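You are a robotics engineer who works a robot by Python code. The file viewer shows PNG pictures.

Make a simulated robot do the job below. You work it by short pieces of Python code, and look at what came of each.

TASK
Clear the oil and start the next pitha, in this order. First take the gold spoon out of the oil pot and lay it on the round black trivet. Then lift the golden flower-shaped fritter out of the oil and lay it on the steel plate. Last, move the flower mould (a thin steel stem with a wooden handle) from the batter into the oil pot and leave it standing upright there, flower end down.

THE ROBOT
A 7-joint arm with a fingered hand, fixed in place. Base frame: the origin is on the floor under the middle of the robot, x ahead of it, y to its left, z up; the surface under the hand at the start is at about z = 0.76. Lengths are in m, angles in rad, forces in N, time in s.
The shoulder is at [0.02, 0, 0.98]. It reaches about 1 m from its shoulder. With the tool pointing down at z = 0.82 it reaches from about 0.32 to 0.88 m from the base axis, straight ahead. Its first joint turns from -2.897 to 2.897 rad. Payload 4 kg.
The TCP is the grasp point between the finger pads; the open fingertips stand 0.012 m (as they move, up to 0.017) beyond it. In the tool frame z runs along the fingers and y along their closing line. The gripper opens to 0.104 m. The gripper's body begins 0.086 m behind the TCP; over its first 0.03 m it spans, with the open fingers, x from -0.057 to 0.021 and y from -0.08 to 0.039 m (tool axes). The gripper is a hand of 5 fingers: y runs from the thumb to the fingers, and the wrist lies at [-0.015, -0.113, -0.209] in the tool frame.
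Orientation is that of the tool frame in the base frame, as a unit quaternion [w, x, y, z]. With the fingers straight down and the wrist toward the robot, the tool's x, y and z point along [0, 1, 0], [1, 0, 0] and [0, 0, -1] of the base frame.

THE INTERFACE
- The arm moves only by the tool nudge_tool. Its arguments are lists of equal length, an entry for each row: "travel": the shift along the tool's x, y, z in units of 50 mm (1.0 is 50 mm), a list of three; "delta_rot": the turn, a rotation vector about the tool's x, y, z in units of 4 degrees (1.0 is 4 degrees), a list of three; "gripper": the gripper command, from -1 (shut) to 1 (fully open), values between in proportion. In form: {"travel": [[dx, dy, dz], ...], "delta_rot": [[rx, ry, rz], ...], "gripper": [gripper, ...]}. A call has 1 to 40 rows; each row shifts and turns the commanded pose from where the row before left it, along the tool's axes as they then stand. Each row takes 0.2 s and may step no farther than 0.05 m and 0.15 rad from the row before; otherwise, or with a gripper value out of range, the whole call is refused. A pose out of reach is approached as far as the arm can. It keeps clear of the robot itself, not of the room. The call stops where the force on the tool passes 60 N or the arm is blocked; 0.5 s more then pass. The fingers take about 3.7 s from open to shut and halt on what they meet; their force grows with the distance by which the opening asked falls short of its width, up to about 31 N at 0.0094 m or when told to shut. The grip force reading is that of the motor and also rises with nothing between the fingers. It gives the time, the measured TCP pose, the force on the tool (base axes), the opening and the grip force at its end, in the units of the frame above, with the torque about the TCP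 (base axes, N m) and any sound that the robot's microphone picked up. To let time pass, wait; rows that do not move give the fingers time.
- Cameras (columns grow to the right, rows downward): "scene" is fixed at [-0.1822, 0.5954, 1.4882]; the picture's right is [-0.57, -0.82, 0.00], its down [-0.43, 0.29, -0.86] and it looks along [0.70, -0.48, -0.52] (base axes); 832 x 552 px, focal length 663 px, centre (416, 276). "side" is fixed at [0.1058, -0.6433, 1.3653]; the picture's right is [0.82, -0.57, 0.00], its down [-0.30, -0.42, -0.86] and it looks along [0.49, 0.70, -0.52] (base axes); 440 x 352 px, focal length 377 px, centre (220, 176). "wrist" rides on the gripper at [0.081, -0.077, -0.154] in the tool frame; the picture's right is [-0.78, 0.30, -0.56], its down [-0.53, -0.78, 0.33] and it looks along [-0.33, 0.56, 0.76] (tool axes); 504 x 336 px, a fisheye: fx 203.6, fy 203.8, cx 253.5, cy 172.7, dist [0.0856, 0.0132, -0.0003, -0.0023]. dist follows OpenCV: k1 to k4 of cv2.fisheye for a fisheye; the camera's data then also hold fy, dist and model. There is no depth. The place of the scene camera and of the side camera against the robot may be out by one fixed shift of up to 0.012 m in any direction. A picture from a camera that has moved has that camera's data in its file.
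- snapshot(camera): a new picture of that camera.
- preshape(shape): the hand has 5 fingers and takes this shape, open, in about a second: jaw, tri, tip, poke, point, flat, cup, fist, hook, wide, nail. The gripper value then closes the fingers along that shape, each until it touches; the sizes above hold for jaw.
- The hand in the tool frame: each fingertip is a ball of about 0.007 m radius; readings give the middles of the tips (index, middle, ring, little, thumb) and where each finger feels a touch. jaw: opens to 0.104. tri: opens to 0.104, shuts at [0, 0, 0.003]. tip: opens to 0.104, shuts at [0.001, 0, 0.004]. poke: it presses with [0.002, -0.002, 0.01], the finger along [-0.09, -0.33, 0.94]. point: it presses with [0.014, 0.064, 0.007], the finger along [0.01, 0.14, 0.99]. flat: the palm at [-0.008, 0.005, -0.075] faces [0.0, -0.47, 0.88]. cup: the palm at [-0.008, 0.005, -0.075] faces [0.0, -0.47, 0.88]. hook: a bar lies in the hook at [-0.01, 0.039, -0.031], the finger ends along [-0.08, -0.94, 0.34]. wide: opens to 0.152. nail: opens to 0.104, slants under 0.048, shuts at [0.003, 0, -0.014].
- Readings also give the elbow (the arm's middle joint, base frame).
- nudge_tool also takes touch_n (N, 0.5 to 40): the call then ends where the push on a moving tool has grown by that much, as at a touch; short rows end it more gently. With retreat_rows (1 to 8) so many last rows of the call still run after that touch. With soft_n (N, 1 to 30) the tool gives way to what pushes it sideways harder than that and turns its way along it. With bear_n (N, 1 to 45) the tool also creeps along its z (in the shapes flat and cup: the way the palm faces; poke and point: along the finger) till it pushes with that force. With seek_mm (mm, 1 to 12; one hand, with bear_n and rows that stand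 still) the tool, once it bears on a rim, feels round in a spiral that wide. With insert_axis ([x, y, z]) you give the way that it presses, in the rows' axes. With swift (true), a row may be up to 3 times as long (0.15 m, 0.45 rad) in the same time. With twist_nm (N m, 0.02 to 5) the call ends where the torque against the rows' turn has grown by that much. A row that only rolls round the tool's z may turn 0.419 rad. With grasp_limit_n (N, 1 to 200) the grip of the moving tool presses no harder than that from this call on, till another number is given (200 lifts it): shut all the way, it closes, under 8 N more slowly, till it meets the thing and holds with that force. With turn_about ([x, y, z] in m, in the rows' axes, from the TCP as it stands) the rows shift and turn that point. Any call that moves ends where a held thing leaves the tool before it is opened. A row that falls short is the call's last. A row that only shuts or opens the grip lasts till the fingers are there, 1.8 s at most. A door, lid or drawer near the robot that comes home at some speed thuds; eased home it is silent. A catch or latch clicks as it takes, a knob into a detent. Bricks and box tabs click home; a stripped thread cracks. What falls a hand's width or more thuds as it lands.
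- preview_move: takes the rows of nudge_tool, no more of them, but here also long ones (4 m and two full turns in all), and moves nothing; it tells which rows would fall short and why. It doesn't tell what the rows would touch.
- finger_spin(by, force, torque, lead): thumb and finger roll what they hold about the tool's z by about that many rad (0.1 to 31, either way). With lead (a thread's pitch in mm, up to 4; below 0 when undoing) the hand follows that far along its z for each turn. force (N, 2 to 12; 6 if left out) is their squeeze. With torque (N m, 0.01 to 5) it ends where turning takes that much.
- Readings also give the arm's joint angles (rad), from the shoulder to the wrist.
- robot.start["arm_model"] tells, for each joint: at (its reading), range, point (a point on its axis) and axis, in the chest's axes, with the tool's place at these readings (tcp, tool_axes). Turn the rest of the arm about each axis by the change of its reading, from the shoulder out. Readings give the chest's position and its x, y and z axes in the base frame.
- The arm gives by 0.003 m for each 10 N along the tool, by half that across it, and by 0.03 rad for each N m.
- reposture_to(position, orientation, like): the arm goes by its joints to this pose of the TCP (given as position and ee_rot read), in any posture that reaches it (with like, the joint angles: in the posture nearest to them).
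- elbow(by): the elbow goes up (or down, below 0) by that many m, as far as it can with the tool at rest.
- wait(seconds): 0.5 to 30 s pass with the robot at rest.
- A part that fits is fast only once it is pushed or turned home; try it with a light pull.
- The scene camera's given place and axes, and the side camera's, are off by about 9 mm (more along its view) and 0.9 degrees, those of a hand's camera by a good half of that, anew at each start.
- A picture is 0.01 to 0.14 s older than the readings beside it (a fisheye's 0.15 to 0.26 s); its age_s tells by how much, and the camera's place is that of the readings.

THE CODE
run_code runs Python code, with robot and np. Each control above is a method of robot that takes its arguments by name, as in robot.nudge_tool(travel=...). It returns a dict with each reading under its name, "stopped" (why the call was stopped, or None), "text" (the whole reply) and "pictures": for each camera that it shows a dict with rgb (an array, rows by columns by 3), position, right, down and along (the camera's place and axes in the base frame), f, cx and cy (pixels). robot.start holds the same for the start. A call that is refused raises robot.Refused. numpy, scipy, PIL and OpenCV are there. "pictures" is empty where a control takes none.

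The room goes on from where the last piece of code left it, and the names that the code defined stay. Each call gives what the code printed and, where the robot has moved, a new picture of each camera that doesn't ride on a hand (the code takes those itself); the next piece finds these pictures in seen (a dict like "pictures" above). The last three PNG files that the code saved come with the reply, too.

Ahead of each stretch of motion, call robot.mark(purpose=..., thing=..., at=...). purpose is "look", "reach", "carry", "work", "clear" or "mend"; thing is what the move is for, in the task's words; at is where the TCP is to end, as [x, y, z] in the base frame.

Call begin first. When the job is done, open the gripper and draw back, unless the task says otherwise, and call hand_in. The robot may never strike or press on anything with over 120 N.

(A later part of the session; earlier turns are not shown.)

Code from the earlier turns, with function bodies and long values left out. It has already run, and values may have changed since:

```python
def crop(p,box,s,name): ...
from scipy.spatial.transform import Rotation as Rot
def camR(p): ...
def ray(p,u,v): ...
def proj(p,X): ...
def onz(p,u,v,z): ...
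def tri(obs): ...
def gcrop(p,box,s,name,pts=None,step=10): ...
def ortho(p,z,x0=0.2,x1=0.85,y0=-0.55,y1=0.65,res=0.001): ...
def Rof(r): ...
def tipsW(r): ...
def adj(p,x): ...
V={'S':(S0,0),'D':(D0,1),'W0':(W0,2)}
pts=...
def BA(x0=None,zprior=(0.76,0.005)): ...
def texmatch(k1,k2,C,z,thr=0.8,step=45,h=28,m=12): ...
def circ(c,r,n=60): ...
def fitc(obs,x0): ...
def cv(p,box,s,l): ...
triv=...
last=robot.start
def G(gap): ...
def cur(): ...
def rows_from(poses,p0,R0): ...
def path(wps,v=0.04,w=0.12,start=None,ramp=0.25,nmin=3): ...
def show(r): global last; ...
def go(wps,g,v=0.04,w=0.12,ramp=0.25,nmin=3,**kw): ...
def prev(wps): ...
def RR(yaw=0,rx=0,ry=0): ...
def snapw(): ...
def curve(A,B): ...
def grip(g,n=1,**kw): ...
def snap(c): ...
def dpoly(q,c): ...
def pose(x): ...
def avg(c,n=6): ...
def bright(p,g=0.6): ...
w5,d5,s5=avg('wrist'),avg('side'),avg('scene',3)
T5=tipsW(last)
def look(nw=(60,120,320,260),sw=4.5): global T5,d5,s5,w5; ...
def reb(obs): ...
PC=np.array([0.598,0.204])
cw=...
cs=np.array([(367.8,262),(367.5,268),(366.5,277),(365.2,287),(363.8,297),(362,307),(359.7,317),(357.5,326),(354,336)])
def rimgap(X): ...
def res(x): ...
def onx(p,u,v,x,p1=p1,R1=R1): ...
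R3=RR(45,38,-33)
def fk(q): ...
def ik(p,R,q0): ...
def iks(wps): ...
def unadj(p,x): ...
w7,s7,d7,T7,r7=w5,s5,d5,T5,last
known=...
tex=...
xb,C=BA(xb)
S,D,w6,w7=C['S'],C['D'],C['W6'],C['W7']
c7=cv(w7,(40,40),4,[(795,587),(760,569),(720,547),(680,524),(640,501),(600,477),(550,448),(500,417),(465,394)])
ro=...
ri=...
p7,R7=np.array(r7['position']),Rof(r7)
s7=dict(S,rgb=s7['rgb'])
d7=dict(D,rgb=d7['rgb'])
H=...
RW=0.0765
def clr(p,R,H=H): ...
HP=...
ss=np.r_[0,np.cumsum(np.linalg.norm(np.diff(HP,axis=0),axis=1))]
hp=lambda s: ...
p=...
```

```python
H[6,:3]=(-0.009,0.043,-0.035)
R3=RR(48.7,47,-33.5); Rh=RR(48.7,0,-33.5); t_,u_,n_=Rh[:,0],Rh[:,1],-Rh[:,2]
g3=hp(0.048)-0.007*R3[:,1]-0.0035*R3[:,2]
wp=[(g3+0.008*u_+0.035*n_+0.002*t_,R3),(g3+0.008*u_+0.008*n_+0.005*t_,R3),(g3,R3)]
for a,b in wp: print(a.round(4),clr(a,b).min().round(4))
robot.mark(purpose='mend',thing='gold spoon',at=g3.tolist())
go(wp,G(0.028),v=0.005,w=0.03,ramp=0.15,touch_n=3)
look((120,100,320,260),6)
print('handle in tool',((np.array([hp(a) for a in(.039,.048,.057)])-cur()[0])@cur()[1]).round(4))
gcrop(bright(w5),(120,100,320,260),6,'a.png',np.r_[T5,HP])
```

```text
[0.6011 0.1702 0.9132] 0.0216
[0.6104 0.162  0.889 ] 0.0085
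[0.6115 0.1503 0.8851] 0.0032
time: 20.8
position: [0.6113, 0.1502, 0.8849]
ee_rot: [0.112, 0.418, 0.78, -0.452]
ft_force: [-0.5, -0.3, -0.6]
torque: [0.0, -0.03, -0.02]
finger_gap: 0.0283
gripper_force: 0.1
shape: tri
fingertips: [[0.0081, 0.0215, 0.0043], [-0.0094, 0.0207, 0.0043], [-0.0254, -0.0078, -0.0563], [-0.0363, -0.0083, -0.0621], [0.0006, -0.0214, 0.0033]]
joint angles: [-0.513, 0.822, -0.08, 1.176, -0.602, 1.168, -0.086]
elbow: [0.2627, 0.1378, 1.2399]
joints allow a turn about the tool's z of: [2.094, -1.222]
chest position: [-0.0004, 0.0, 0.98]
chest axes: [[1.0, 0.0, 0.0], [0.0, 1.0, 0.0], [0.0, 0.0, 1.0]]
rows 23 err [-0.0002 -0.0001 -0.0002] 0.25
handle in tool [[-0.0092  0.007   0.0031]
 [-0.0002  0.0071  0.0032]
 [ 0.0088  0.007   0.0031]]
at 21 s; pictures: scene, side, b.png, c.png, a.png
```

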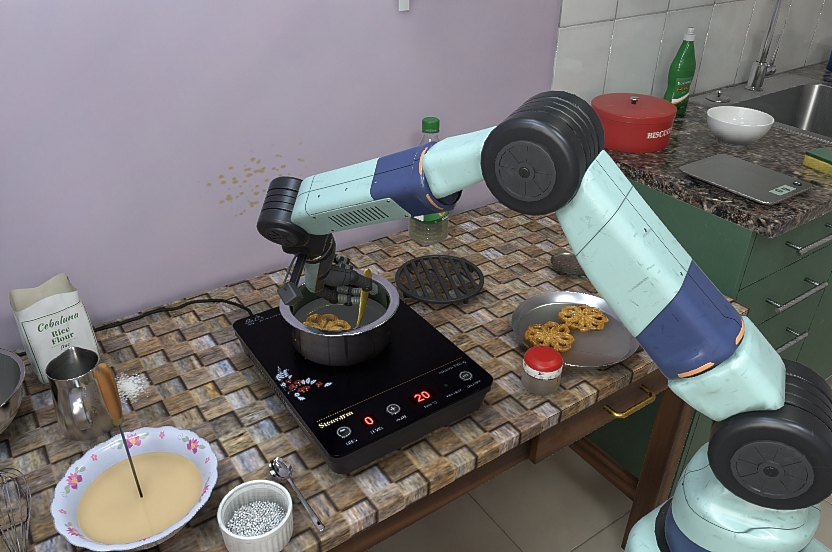

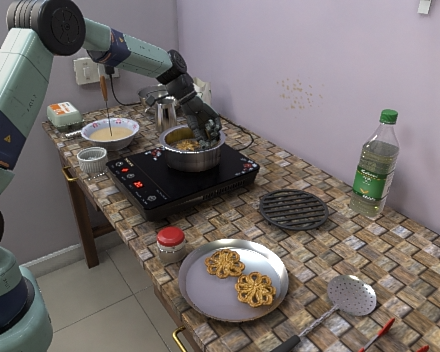

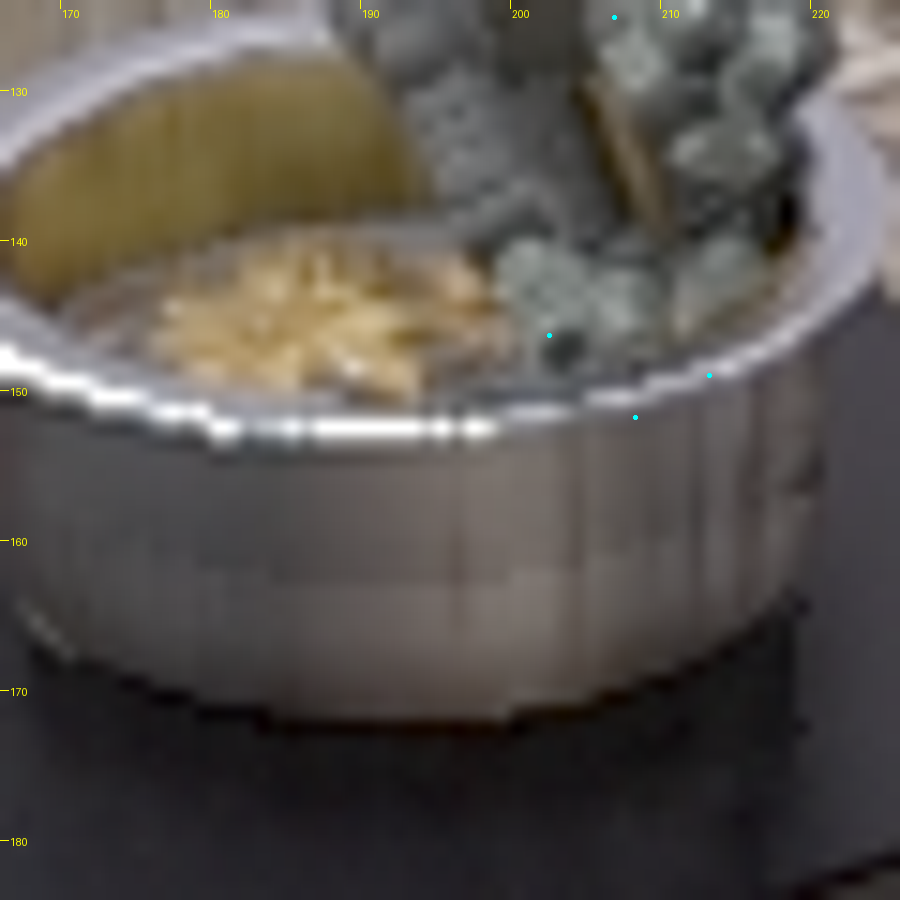

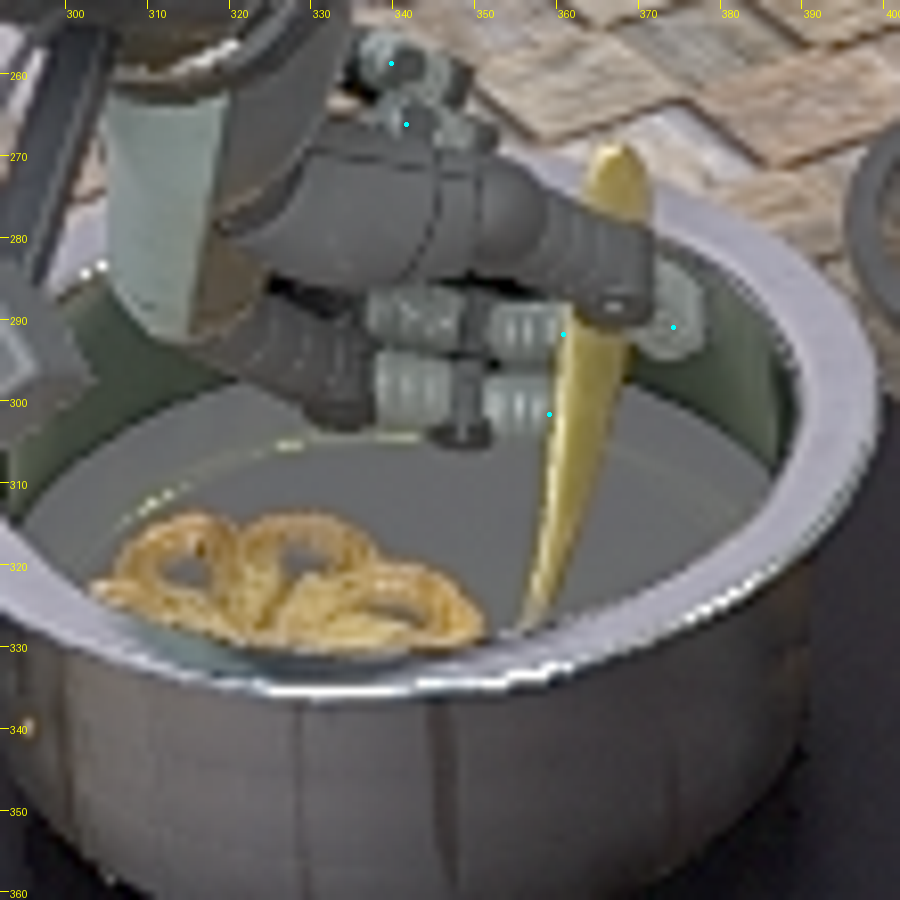

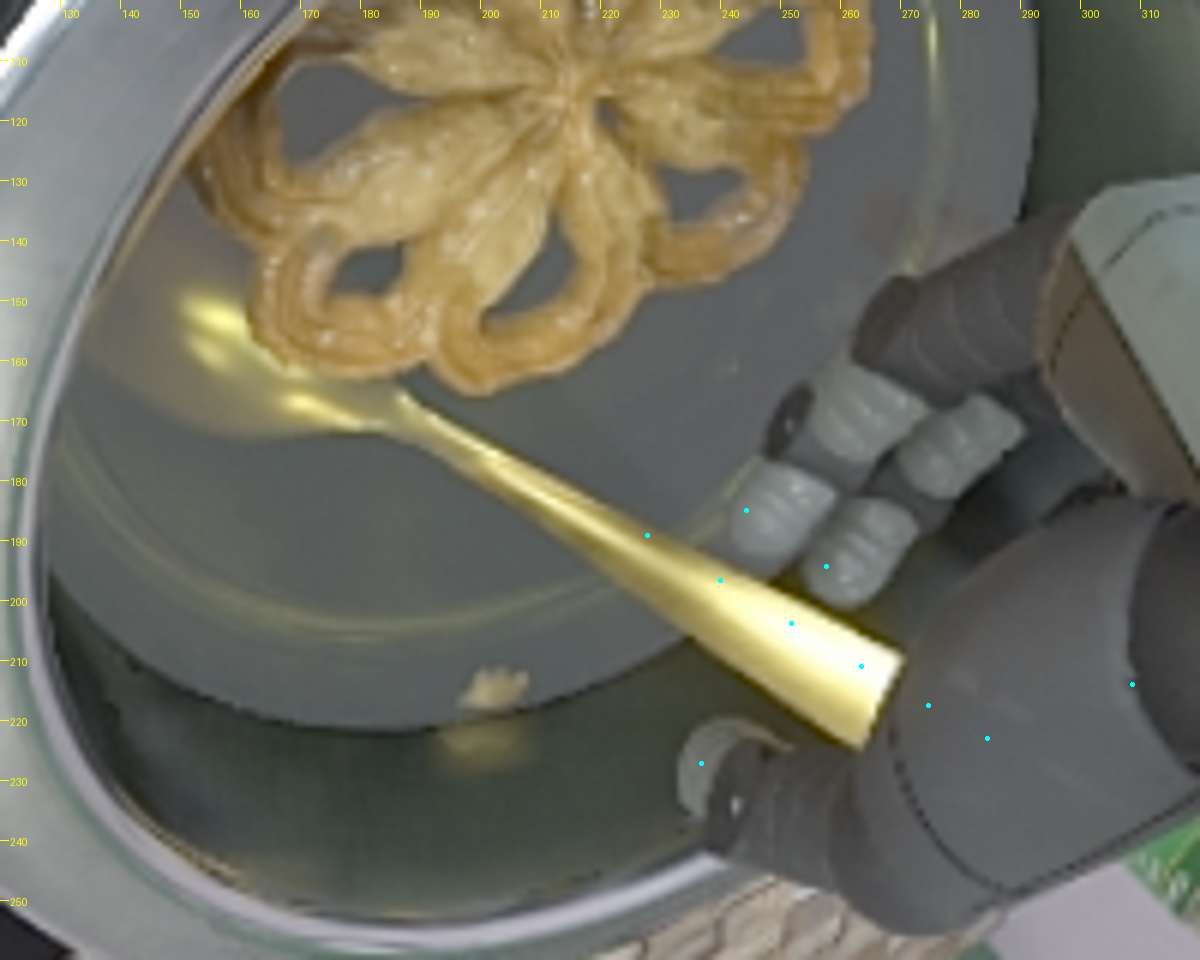

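```python
grip(-1,2,grasp_limit_n=7)
look((120,100,320,260),6)
```

```text
time: 23.2
position: [0.6114, 0.1506, 0.8854]
ee_rot: [0.112, 0.418, 0.78, -0.452]
ft_force: [0.3, -0.2, 0.5]
mean force: [-0.15, 0.24, 0.37]
torque: [0.03, -0.01, 0.01]
finger_gap: 0.0011
gripper_force: 7.2
shape: tri
fingertips: [[0.0073, 0.0056, 0.0033], [-0.0086, 0.0028, 0.0035], [-0.0249, -0.0074, -0.0625], [-0.0361, -0.007, -0.0685], [0.0001, -0.0084, 0.0026]]
touch: [[0.0072, -0.0015, 0.0019], [-0.0083, -0.0023, 0.0019], -, -, [-0.0008, -0.0034, 0.0039]]
joint angles: [-0.513, 0.822, -0.08, 1.175, -0.602, 1.168, -0.086]
elbow: [0.2627, 0.1378, 1.2399]
joints allow a turn about the tool's z of: [2.094, -1.222]
chest position: [-0.0004, 0.0, 0.98]
chest axes: [[1.0, 0.0, 0.0], [0.0, 1.0, 0.0], [0.0, 0.0, 1.0]]
at 23 s; pictures: scene, side, a.png, b.png, c.png
```

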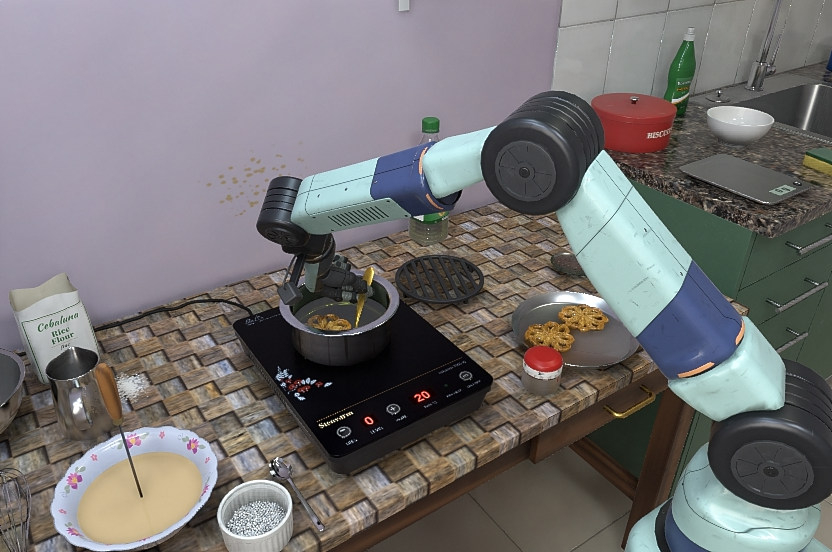

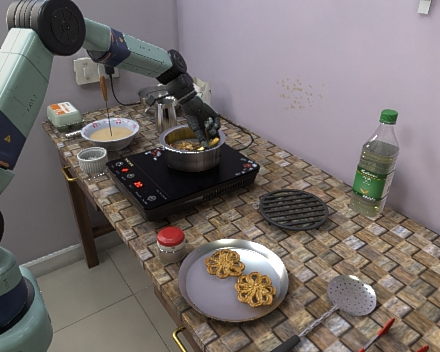

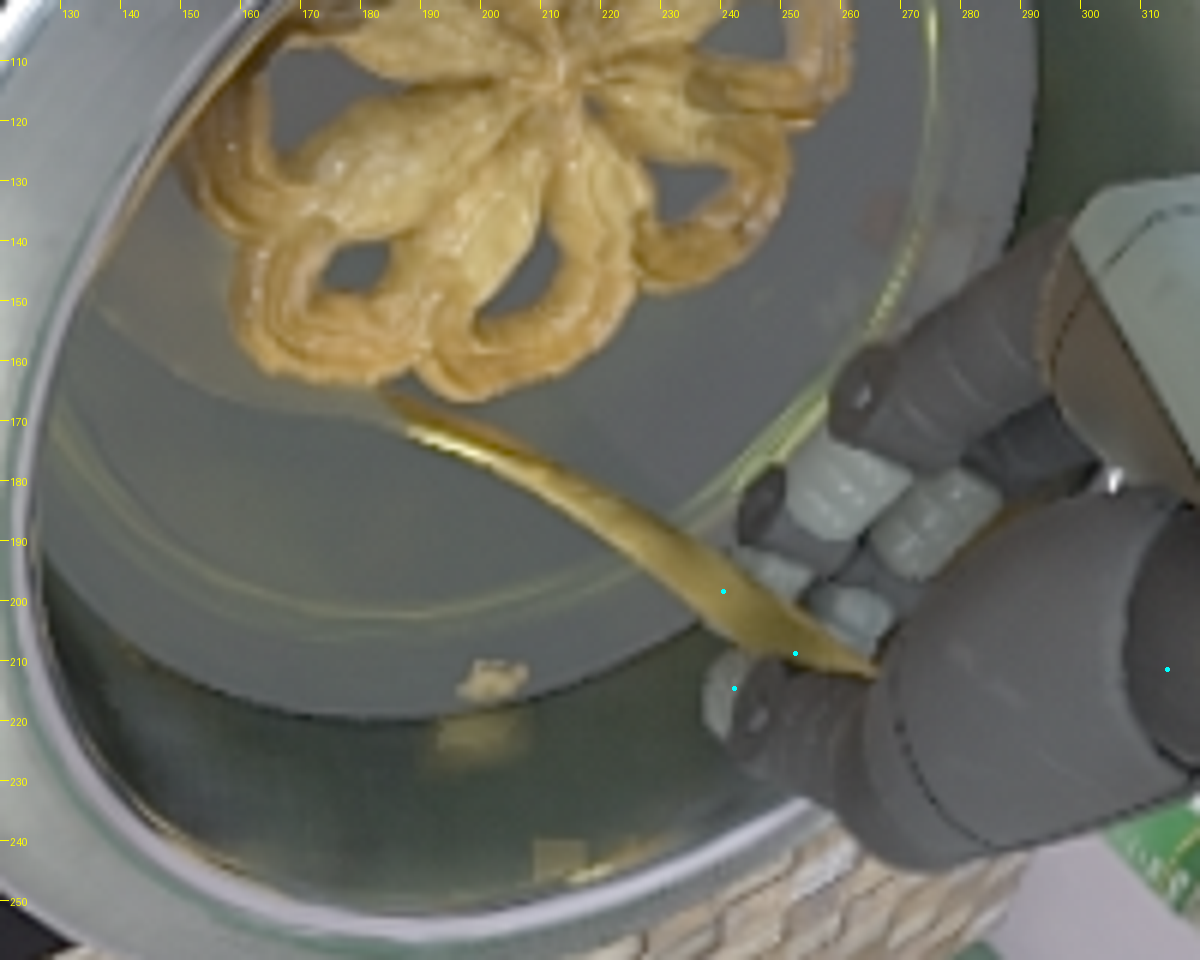

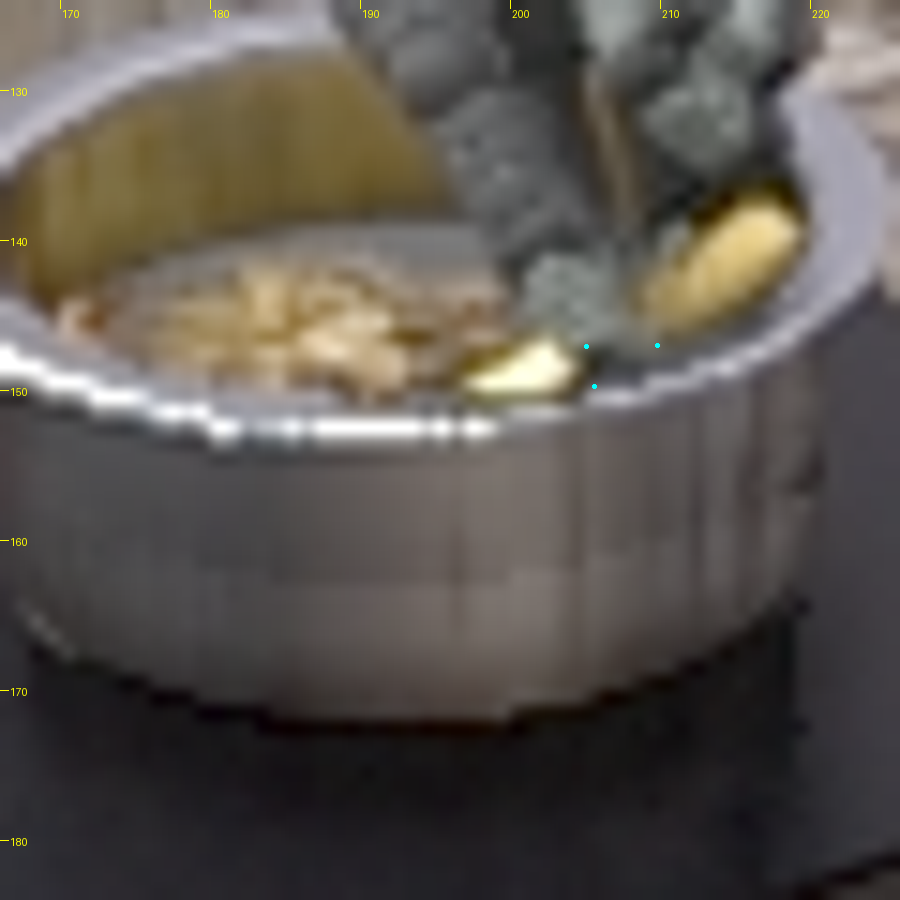

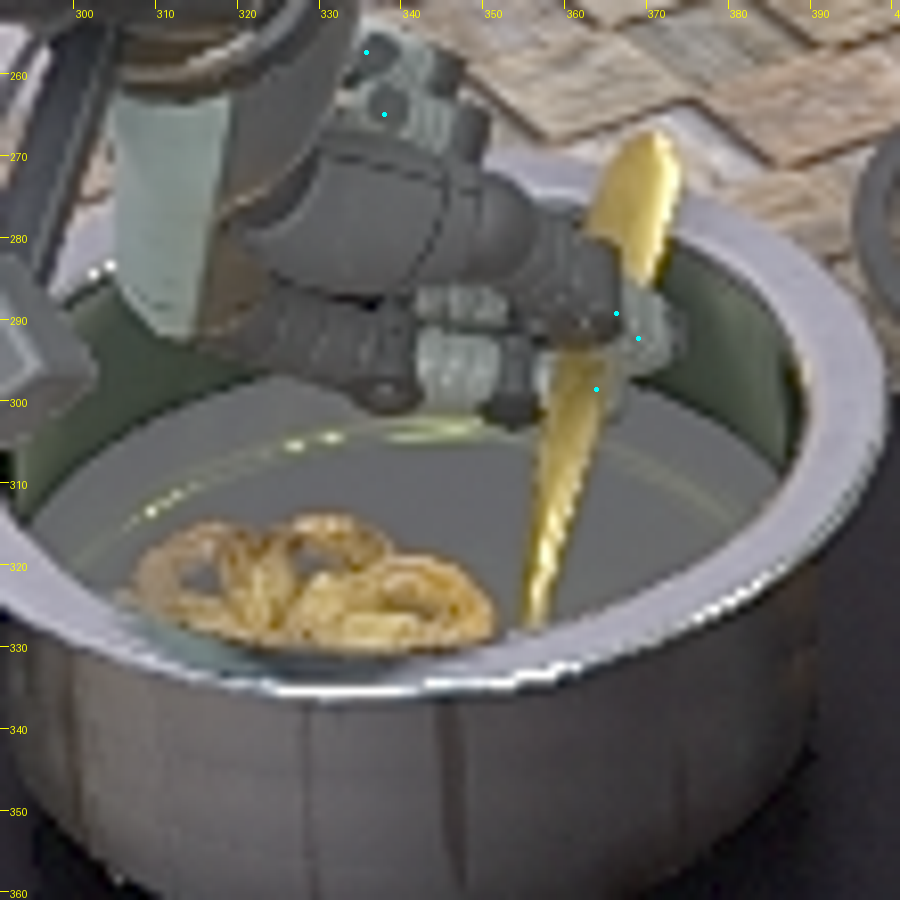

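```python
robot.mark(purpose='carry',thing='gold spoon',at=[0.70,-0.12,0.79])
p,R=cur()
a=p-0.02*t_+[0,0,0.004]-0.003*u_; print(clr(a,RR(55,47,-33.5)).round(3))
go([(a,RR(55,47,-33.5)),(a+[-0.002,-0.006,0.03],RR(56,46,-31)),([0.625,0.13,0.965],RR(52,44,-18))],-1,v=0.009,w=0.05,grasp_limit_n=13)
look((60,60,320,280),4.5)
```

```text
[ 0.002  0.005  0.009  0.023 -0.007 -0.009 -0.004  0.023  0.014  0.032
  0.034  0.046  0.048  0.006  0.02   0.049]
time: 26.6
position: [0.6247, 0.1293, 0.9646]
ee_rot: [0.016, 0.355, 0.846, -0.398]
ft_force: [0.0, -0.1, 0.7]
torque: [0.01, 0.0, 0.01]
finger_gap: 0.0
gripper_force: 13.8
shape: tri
fingertips: [[0.0078, 0.0047, 0.0041], [-0.0103, 0.0023, 0.0028], [-0.0248, -0.0044, -0.0661], [-0.0366, -0.0053, -0.0694], [-0.0002, -0.0081, 0.0017]]
touch: [[0.0089, 0.0009, 0.0025], [-0.0089, -0.003, 0.0029], -, -, [-0.0013, -0.0039, 0.0029]]
joint angles: [-0.314, 0.764, 0.059, 0.984, -0.384, 1.351, -0.456]
elbow: [0.2721, 0.0831, 1.2555]
joints allow a turn about the tool's z of: [2.269, -0.873]
chest position: [-0.0004, 0.0, 0.98]
chest axes: [[1.0, 0.0, 0.0], [0.0, 1.0, 0.0], [0.0, 0.0, 1.0]]
rows 15 err [-0.0003 -0.0007 -0.0004] 0.23
at 27 s; pictures: scene, side, a.png, b.png, c.png
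```

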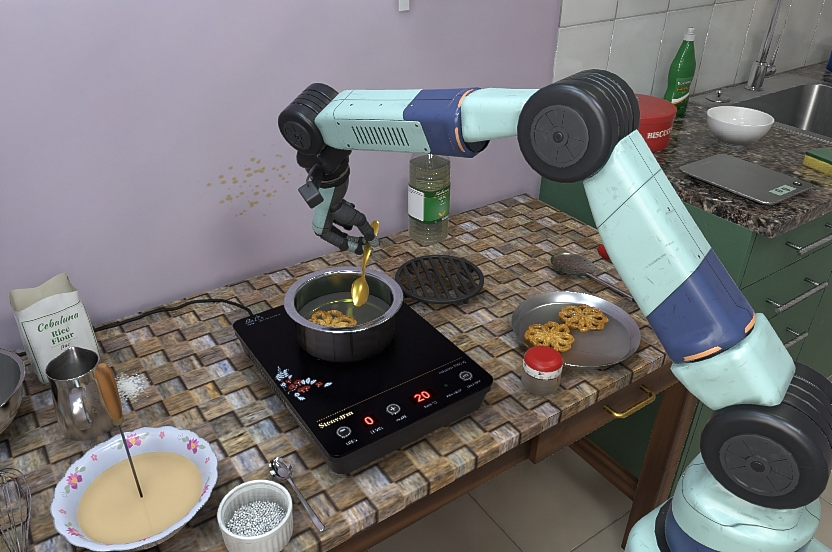

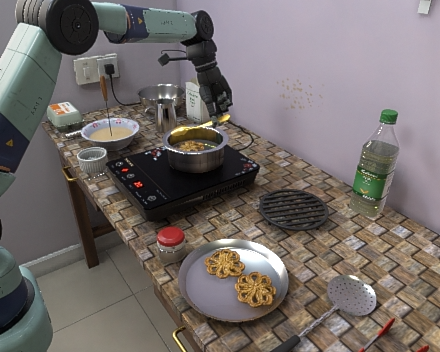

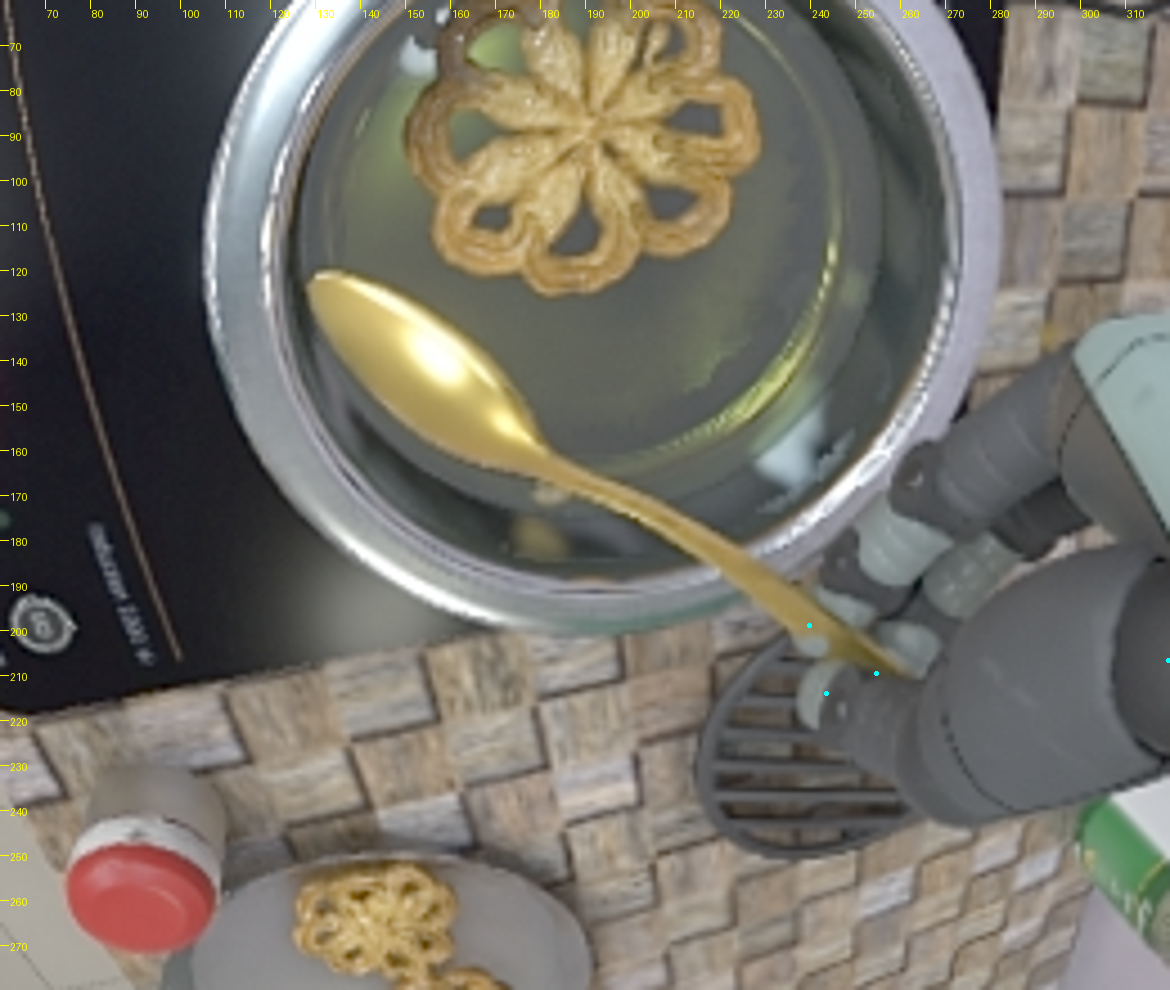

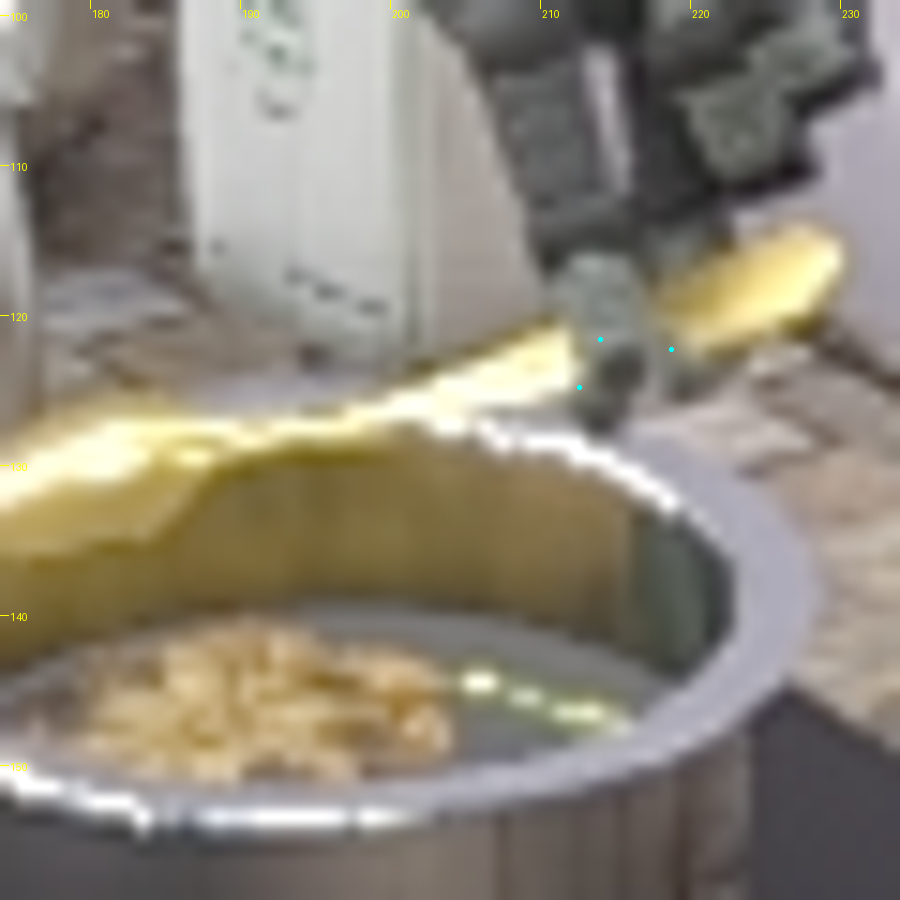

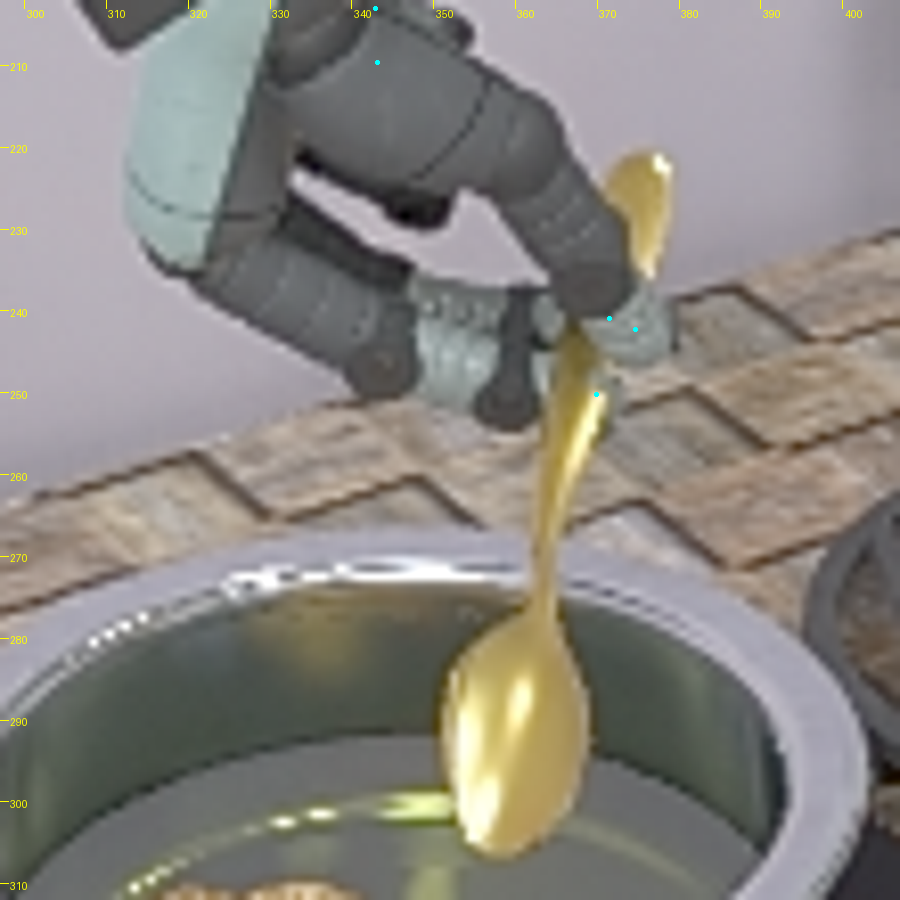

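```python
p,R=cur(); w8,s8,d8=w5,s5,d5
SP=[]
for n,o in(('bowl tip',[(w8,128.9,122.2),(s8,358.5,306.5),(d8,170.8,133.8)]),('bowl mid',[(w8,153,143),(s8,360,292),(d8,180,131)]),('junction',[(w8,180,162.5),(s8,363,278),(d8,189,128)]),('tip',[(s8,377,220.5),(d8,230,115.5)])):
    X,e=tri(o); SP.append((X-p)@R); print(n,X,e,SP[-1].round(4))
SP=np.array(SP)
gcrop(d8,(155,100,245,180),10,'a.png',p+SP@R.T)
S,D,W=C['S'],C['D'],C['W0']
print('trivet',fitc(reb(triv),[.72,-.09,.78,.08]))
R4=RR(-12,-40,0); g4=np.array([0.722,-0.125,0.795])
print((g4+SP@R4.T).round(4),'cam',g4+R4@[0.081,-0.077,-0.154])
wp=[([0.66,0.03,0.985],RR(25,15,-5)),([0.71,-0.10,0.93],RR(-6,-20,0)),(g4+[0,0,0.05],R4),(g4,R4)]
iks(wp); prev(wp)
```

```text
bowl tip [0.5332 0.2073 0.9243] [array([-0.4,  1.2]), array([-0.7,  0.2]), array([0., 0.])] [ 0.1267  0.0042 -0.0025]
bowl mid [0.5524 0.1911 0.9341] [array([ 1.1, -0.6]), array([ 0.5, -0. ]), array([-0.2, -0.1])] [ 0.0998  0.0025 -0.003 ]
junction [0.5715 0.1746 0.9439] [array([ 0.4, -0.7]), array([ 0.3, -0.3]), array([-0.1,  0.1])] [ 0.0728  0.0006 -0.0033]
tip [0.6525 0.0994 0.9869] [array([-0., -0.]), array([-0.,  0.])] [-0.0453 -0.0106 -0.0019]
trivet (array([ 0.7284, -0.0894,  0.7722,  0.0908]), np.float64(0.0028))
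[[ 0.7499 -0.0014  0.7996]
 [ 0.7427 -0.0274  0.7989]
 [ 0.7355 -0.0535  0.7979]
 [ 0.7035 -0.1673  0.7896]] cam [ 0.58431826 -0.01292525  0.8634762 ]
[ 0.05  0.61  0.12  1.17  0.    0.98 -0.42] 0.006 wrist [0.608 0.011 1.217]
[ 0.32  0.58  0.18  1.59  0.15 -0.01 -0.27] 0.011 wrist [ 0.531 -0.096  1.088]
[ 0.34  0.81  0.2   1.73  0.05 -0.74 -0.18] 0.006 wrist [ 0.502 -0.094  0.933]
[ 0.34  0.93  0.19  1.7   0.03 -0.82 -0.17] 0.001 wrist [ 0.502 -0.094  0.882]
every row is in reach
fingertips at the last pose, as now bent (base frame): [[0.73, -0.118, 0.795], [0.724, -0.135, 0.794], [0.673, -0.14, 0.843], [0.666, -0.151, 0.845], [0.718, -0.124, 0.788]]
at 27 s; pictures: scene, side, a.png
```

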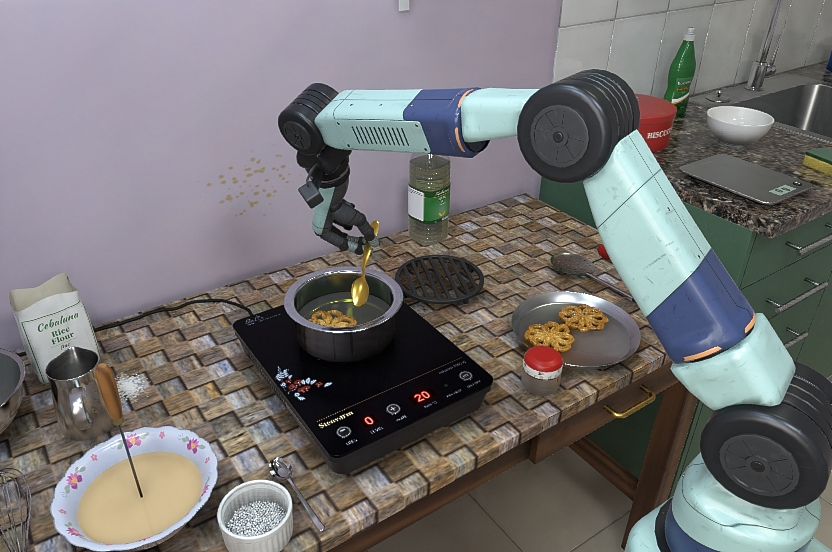

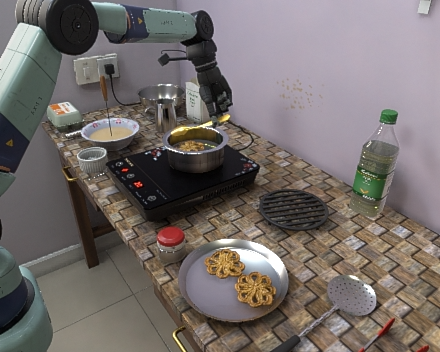

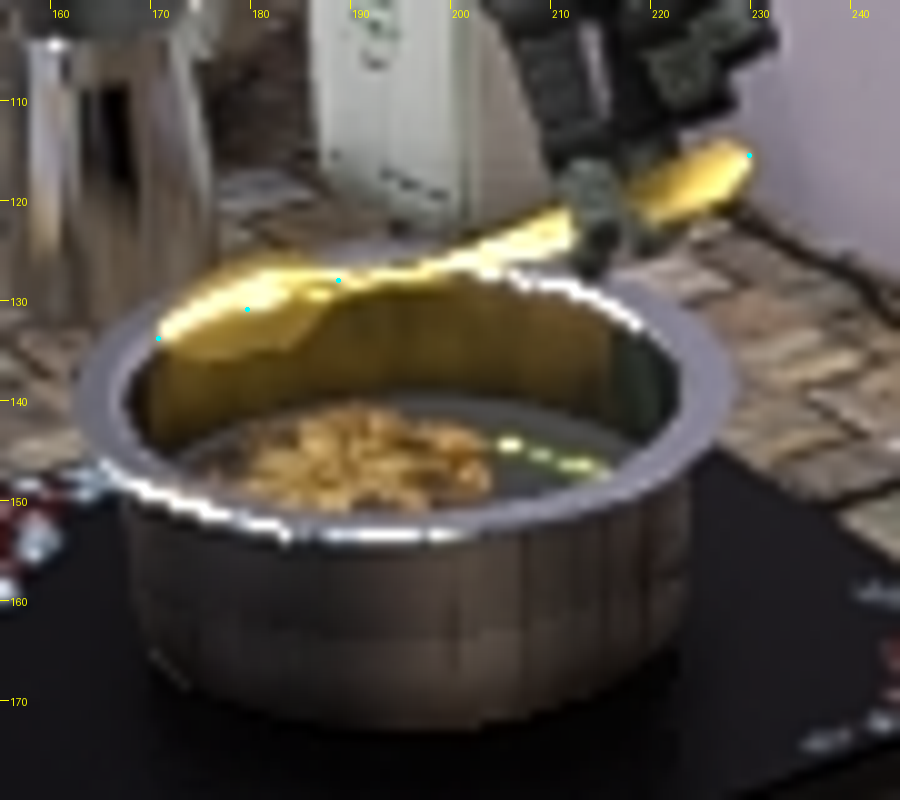

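```python
R4=RR(-12,-42,-1.5); g4=np.array([0.726,-0.130,0.793])
robot.mark(purpose='carry',thing='gold spoon',at=g4.tolist())
go([([0.655,0.04,0.985],RR(27,17,-7)),([0.71,-0.10,0.93],RR(-5,-20,-2)),(g4+[0,0,0.022],R4)],-1,v=0.03,w=0.11)
look((100,80,340,300),4.5)
```

```text
time: 31.6
position: [0.7264, -0.1285, 0.8151]
ee_rot: [0.285, 0.722, 0.591, 0.218]
ft_force: [-0.6, 0.1, -1.3]
torque: [0.01, 0.0, 0.0]
finger_gap: 0.0
gripper_force: 13.8
shape: tri
fingertips: [[0.0082, 0.0051, 0.0034], [-0.009, 0.0021, 0.0045], [-0.0248, -0.0044, -0.0661], [-0.0366, -0.0053, -0.0694], [-0.0002, -0.0081, 0.0017]]
touch: [[0.0095, -0.0003, 0.0032], [-0.0083, -0.0017, 0.0034], -, -, [-0.0006, -0.0031, 0.0023]]
joint angles: [0.403, 0.911, 0.272, 1.705, 0.024, -0.834, -0.253]
elbow: [0.2957, -0.1196, 1.2126]
joints allow a turn about the tool's z of: [5.76, -5.934]
chest position: [-0.0004, 0.0, 0.98]
chest axes: [[1.0, 0.0, 0.0], [0.0, 1.0, 0.0], [0.0, 0.0, 1.0]]
rows 23 err [0.0004 0.0015 0.0001] 0.27
at 32 s; pictures: scene, side, a.png, b.png, c.png
```

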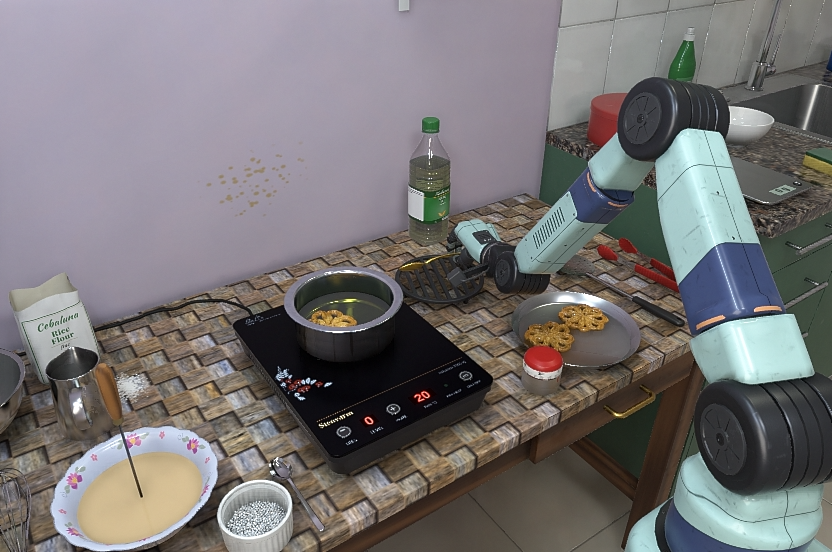

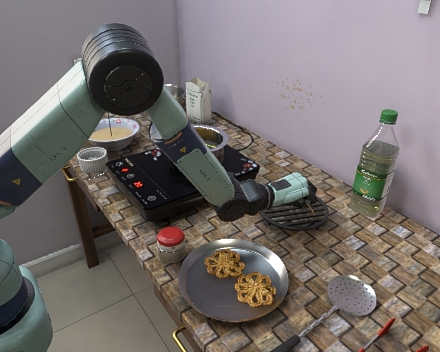

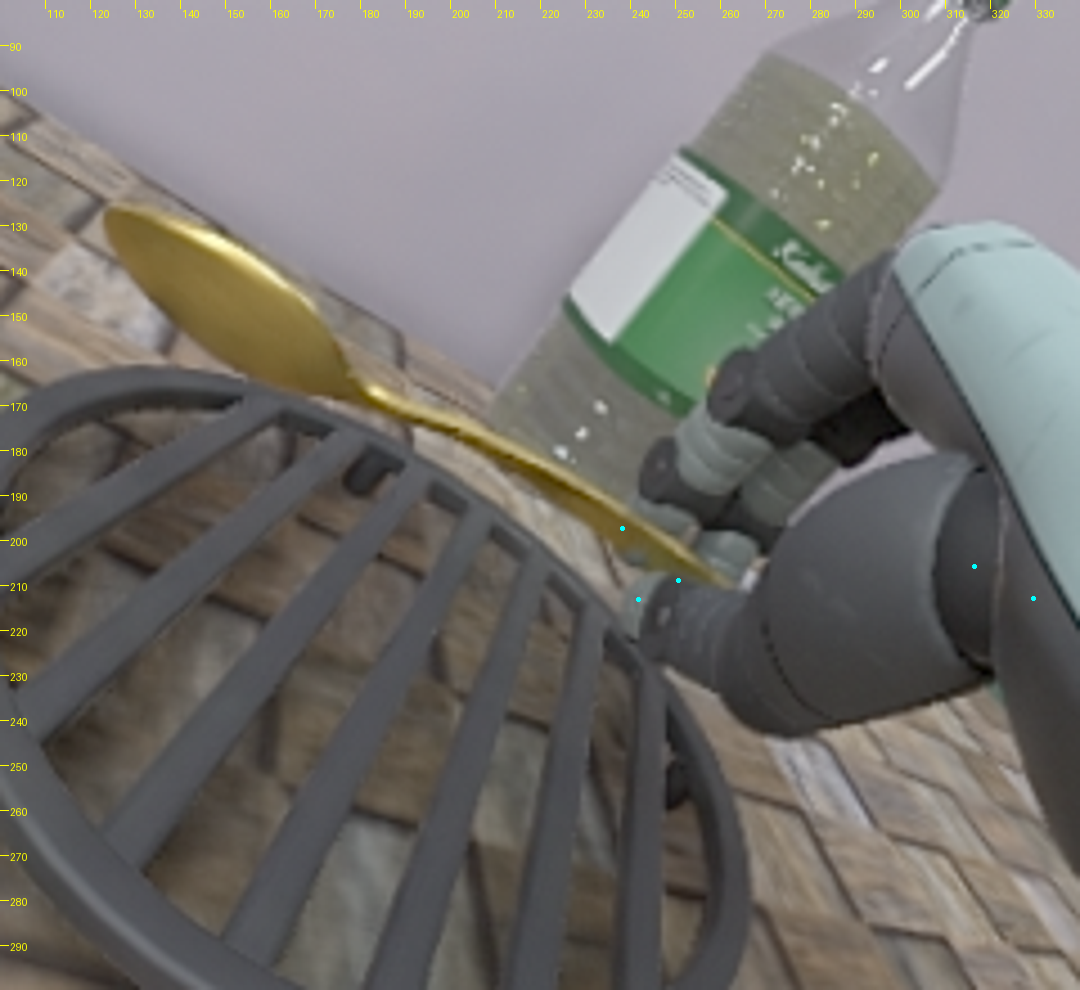

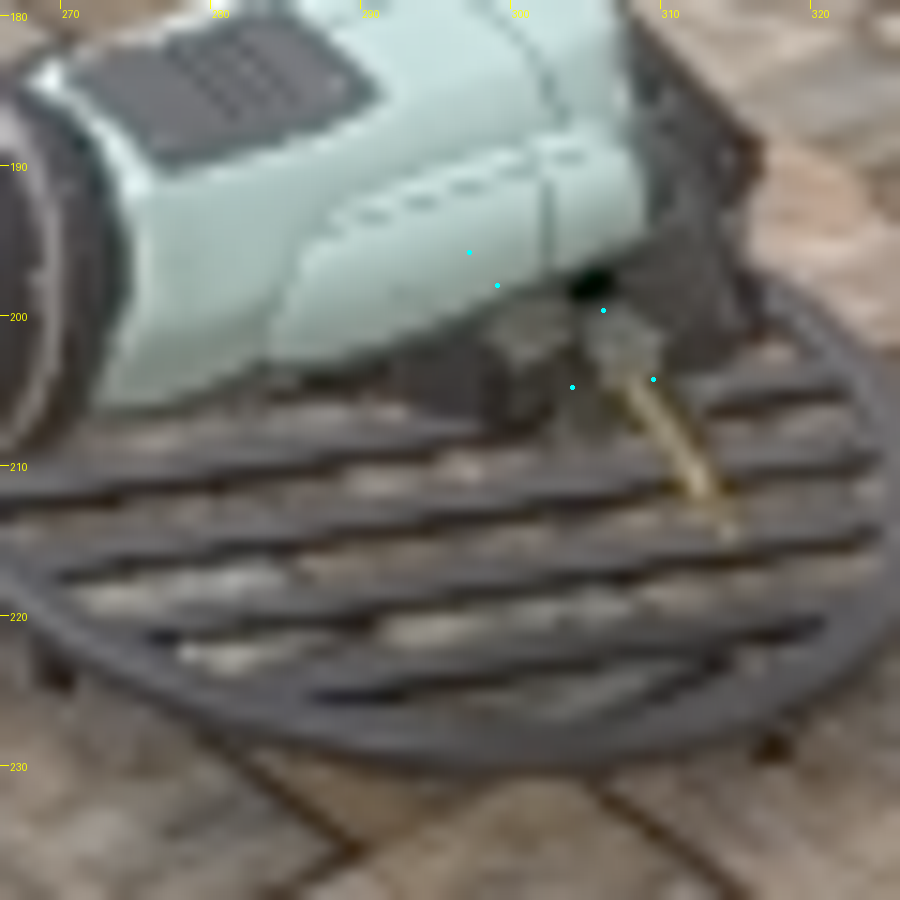

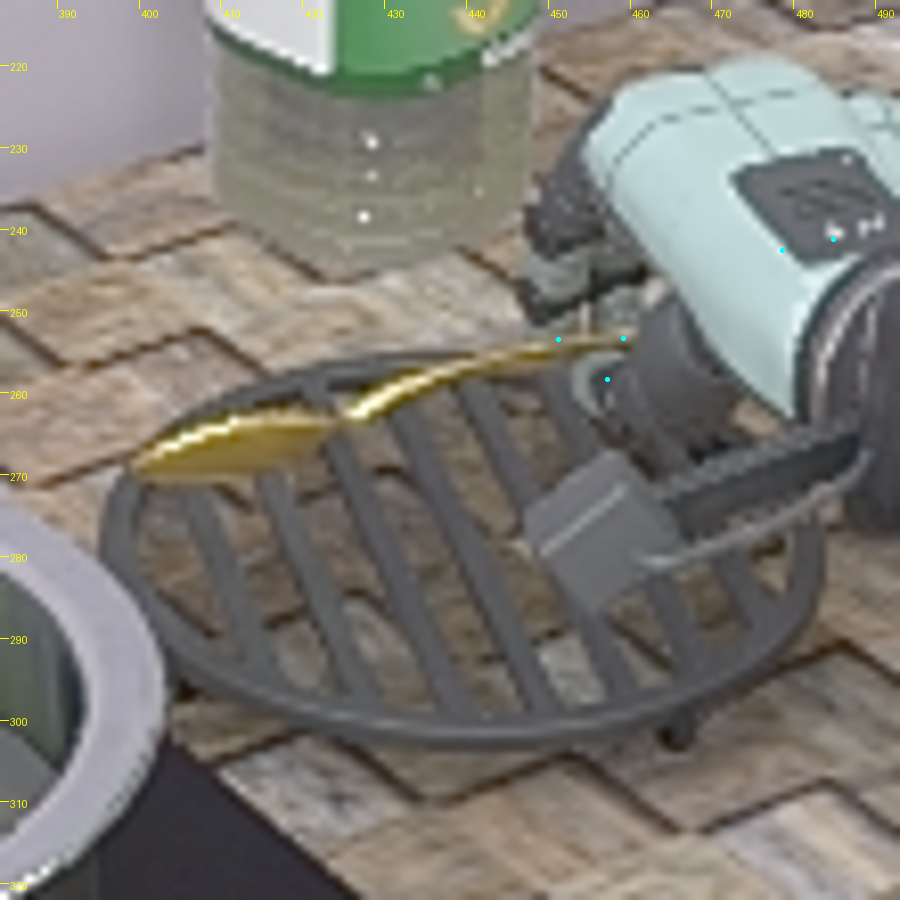

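```python
to=cv(w5,(100,80),4.5,[(30,398),(150,365),(350,412),(520,520),(660,670),(750,880),(160,985),(10,870)])
tc,e=fitc(reb(triv)+to,[.72,-.09,.78,.08]); print(tc,e)
print(tri([(w5,123.5,126.5),(s5,399,269.3)]),tri([(w5,181,167.5),(s5,424.5,263)]))
assert np.hypot(tc[0]-.728,tc[1]+.089)<0.006
go([([0.726,-0.131,0.787],R4)],-1,v=0.003,ramp=0.15,touch_n=1.5)
look((100,80,340,300),4.5)
```

```text
[ 0.7259 -0.0904  0.774   0.0912] 0.0052
(array([ 0.7453, -0.0031,  0.8145]), [array([-2. ,  1.4]), array([ 0.1, -1. ])]) (array([ 0.7408, -0.061 ,  0.8112]), [array([-1.2,  0.6]), array([ 0.2, -0.6])])
time: 34.2
position: [0.727, -0.131, 0.7952]
ee_rot: [0.285, 0.722, 0.592, 0.218]
ft_force: [0.3, -0.4, 0.1]
torque: [-0.05, -0.02, -0.05]
finger_gap: 0.0
gripper_force: 13.0
shape: tri
fingertips: [[0.0082, 0.0051, 0.0034], [-0.009, 0.0021, 0.0045], [-0.0248, -0.0044, -0.0661], [-0.0366, -0.0053, -0.0694], [-0.0011, -0.0075, 0.0024]]
touch: [[0.0087, 0.0, 0.0039], [-0.0084, -0.0017, 0.0027], -, -, [-0.0006, -0.0024, 0.0036]]
joint angles: [0.403, 0.96, 0.265, 1.688, 0.005, -0.864, -0.244]
elbow: [0.3047, -0.121, 1.1972]
joints allow a turn about the tool's z of: [5.934, -5.934]
chest position: [-0.0004, 0.0, 0.98]
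chest axes: [[1.0, 0.0, 0.0], [0.0, 1.0, 0.0], [0.0, 0.0, 1.0]]
stopped in row 10: the force on the tool changed by as much as was asked; the commanded pose now lies on the row's line, as far along as the tool got
rows 12 err [0.001  0.     0.0082] 0.29
at 34 s; pictures: scene, side, a.png, b.png, c.png
```

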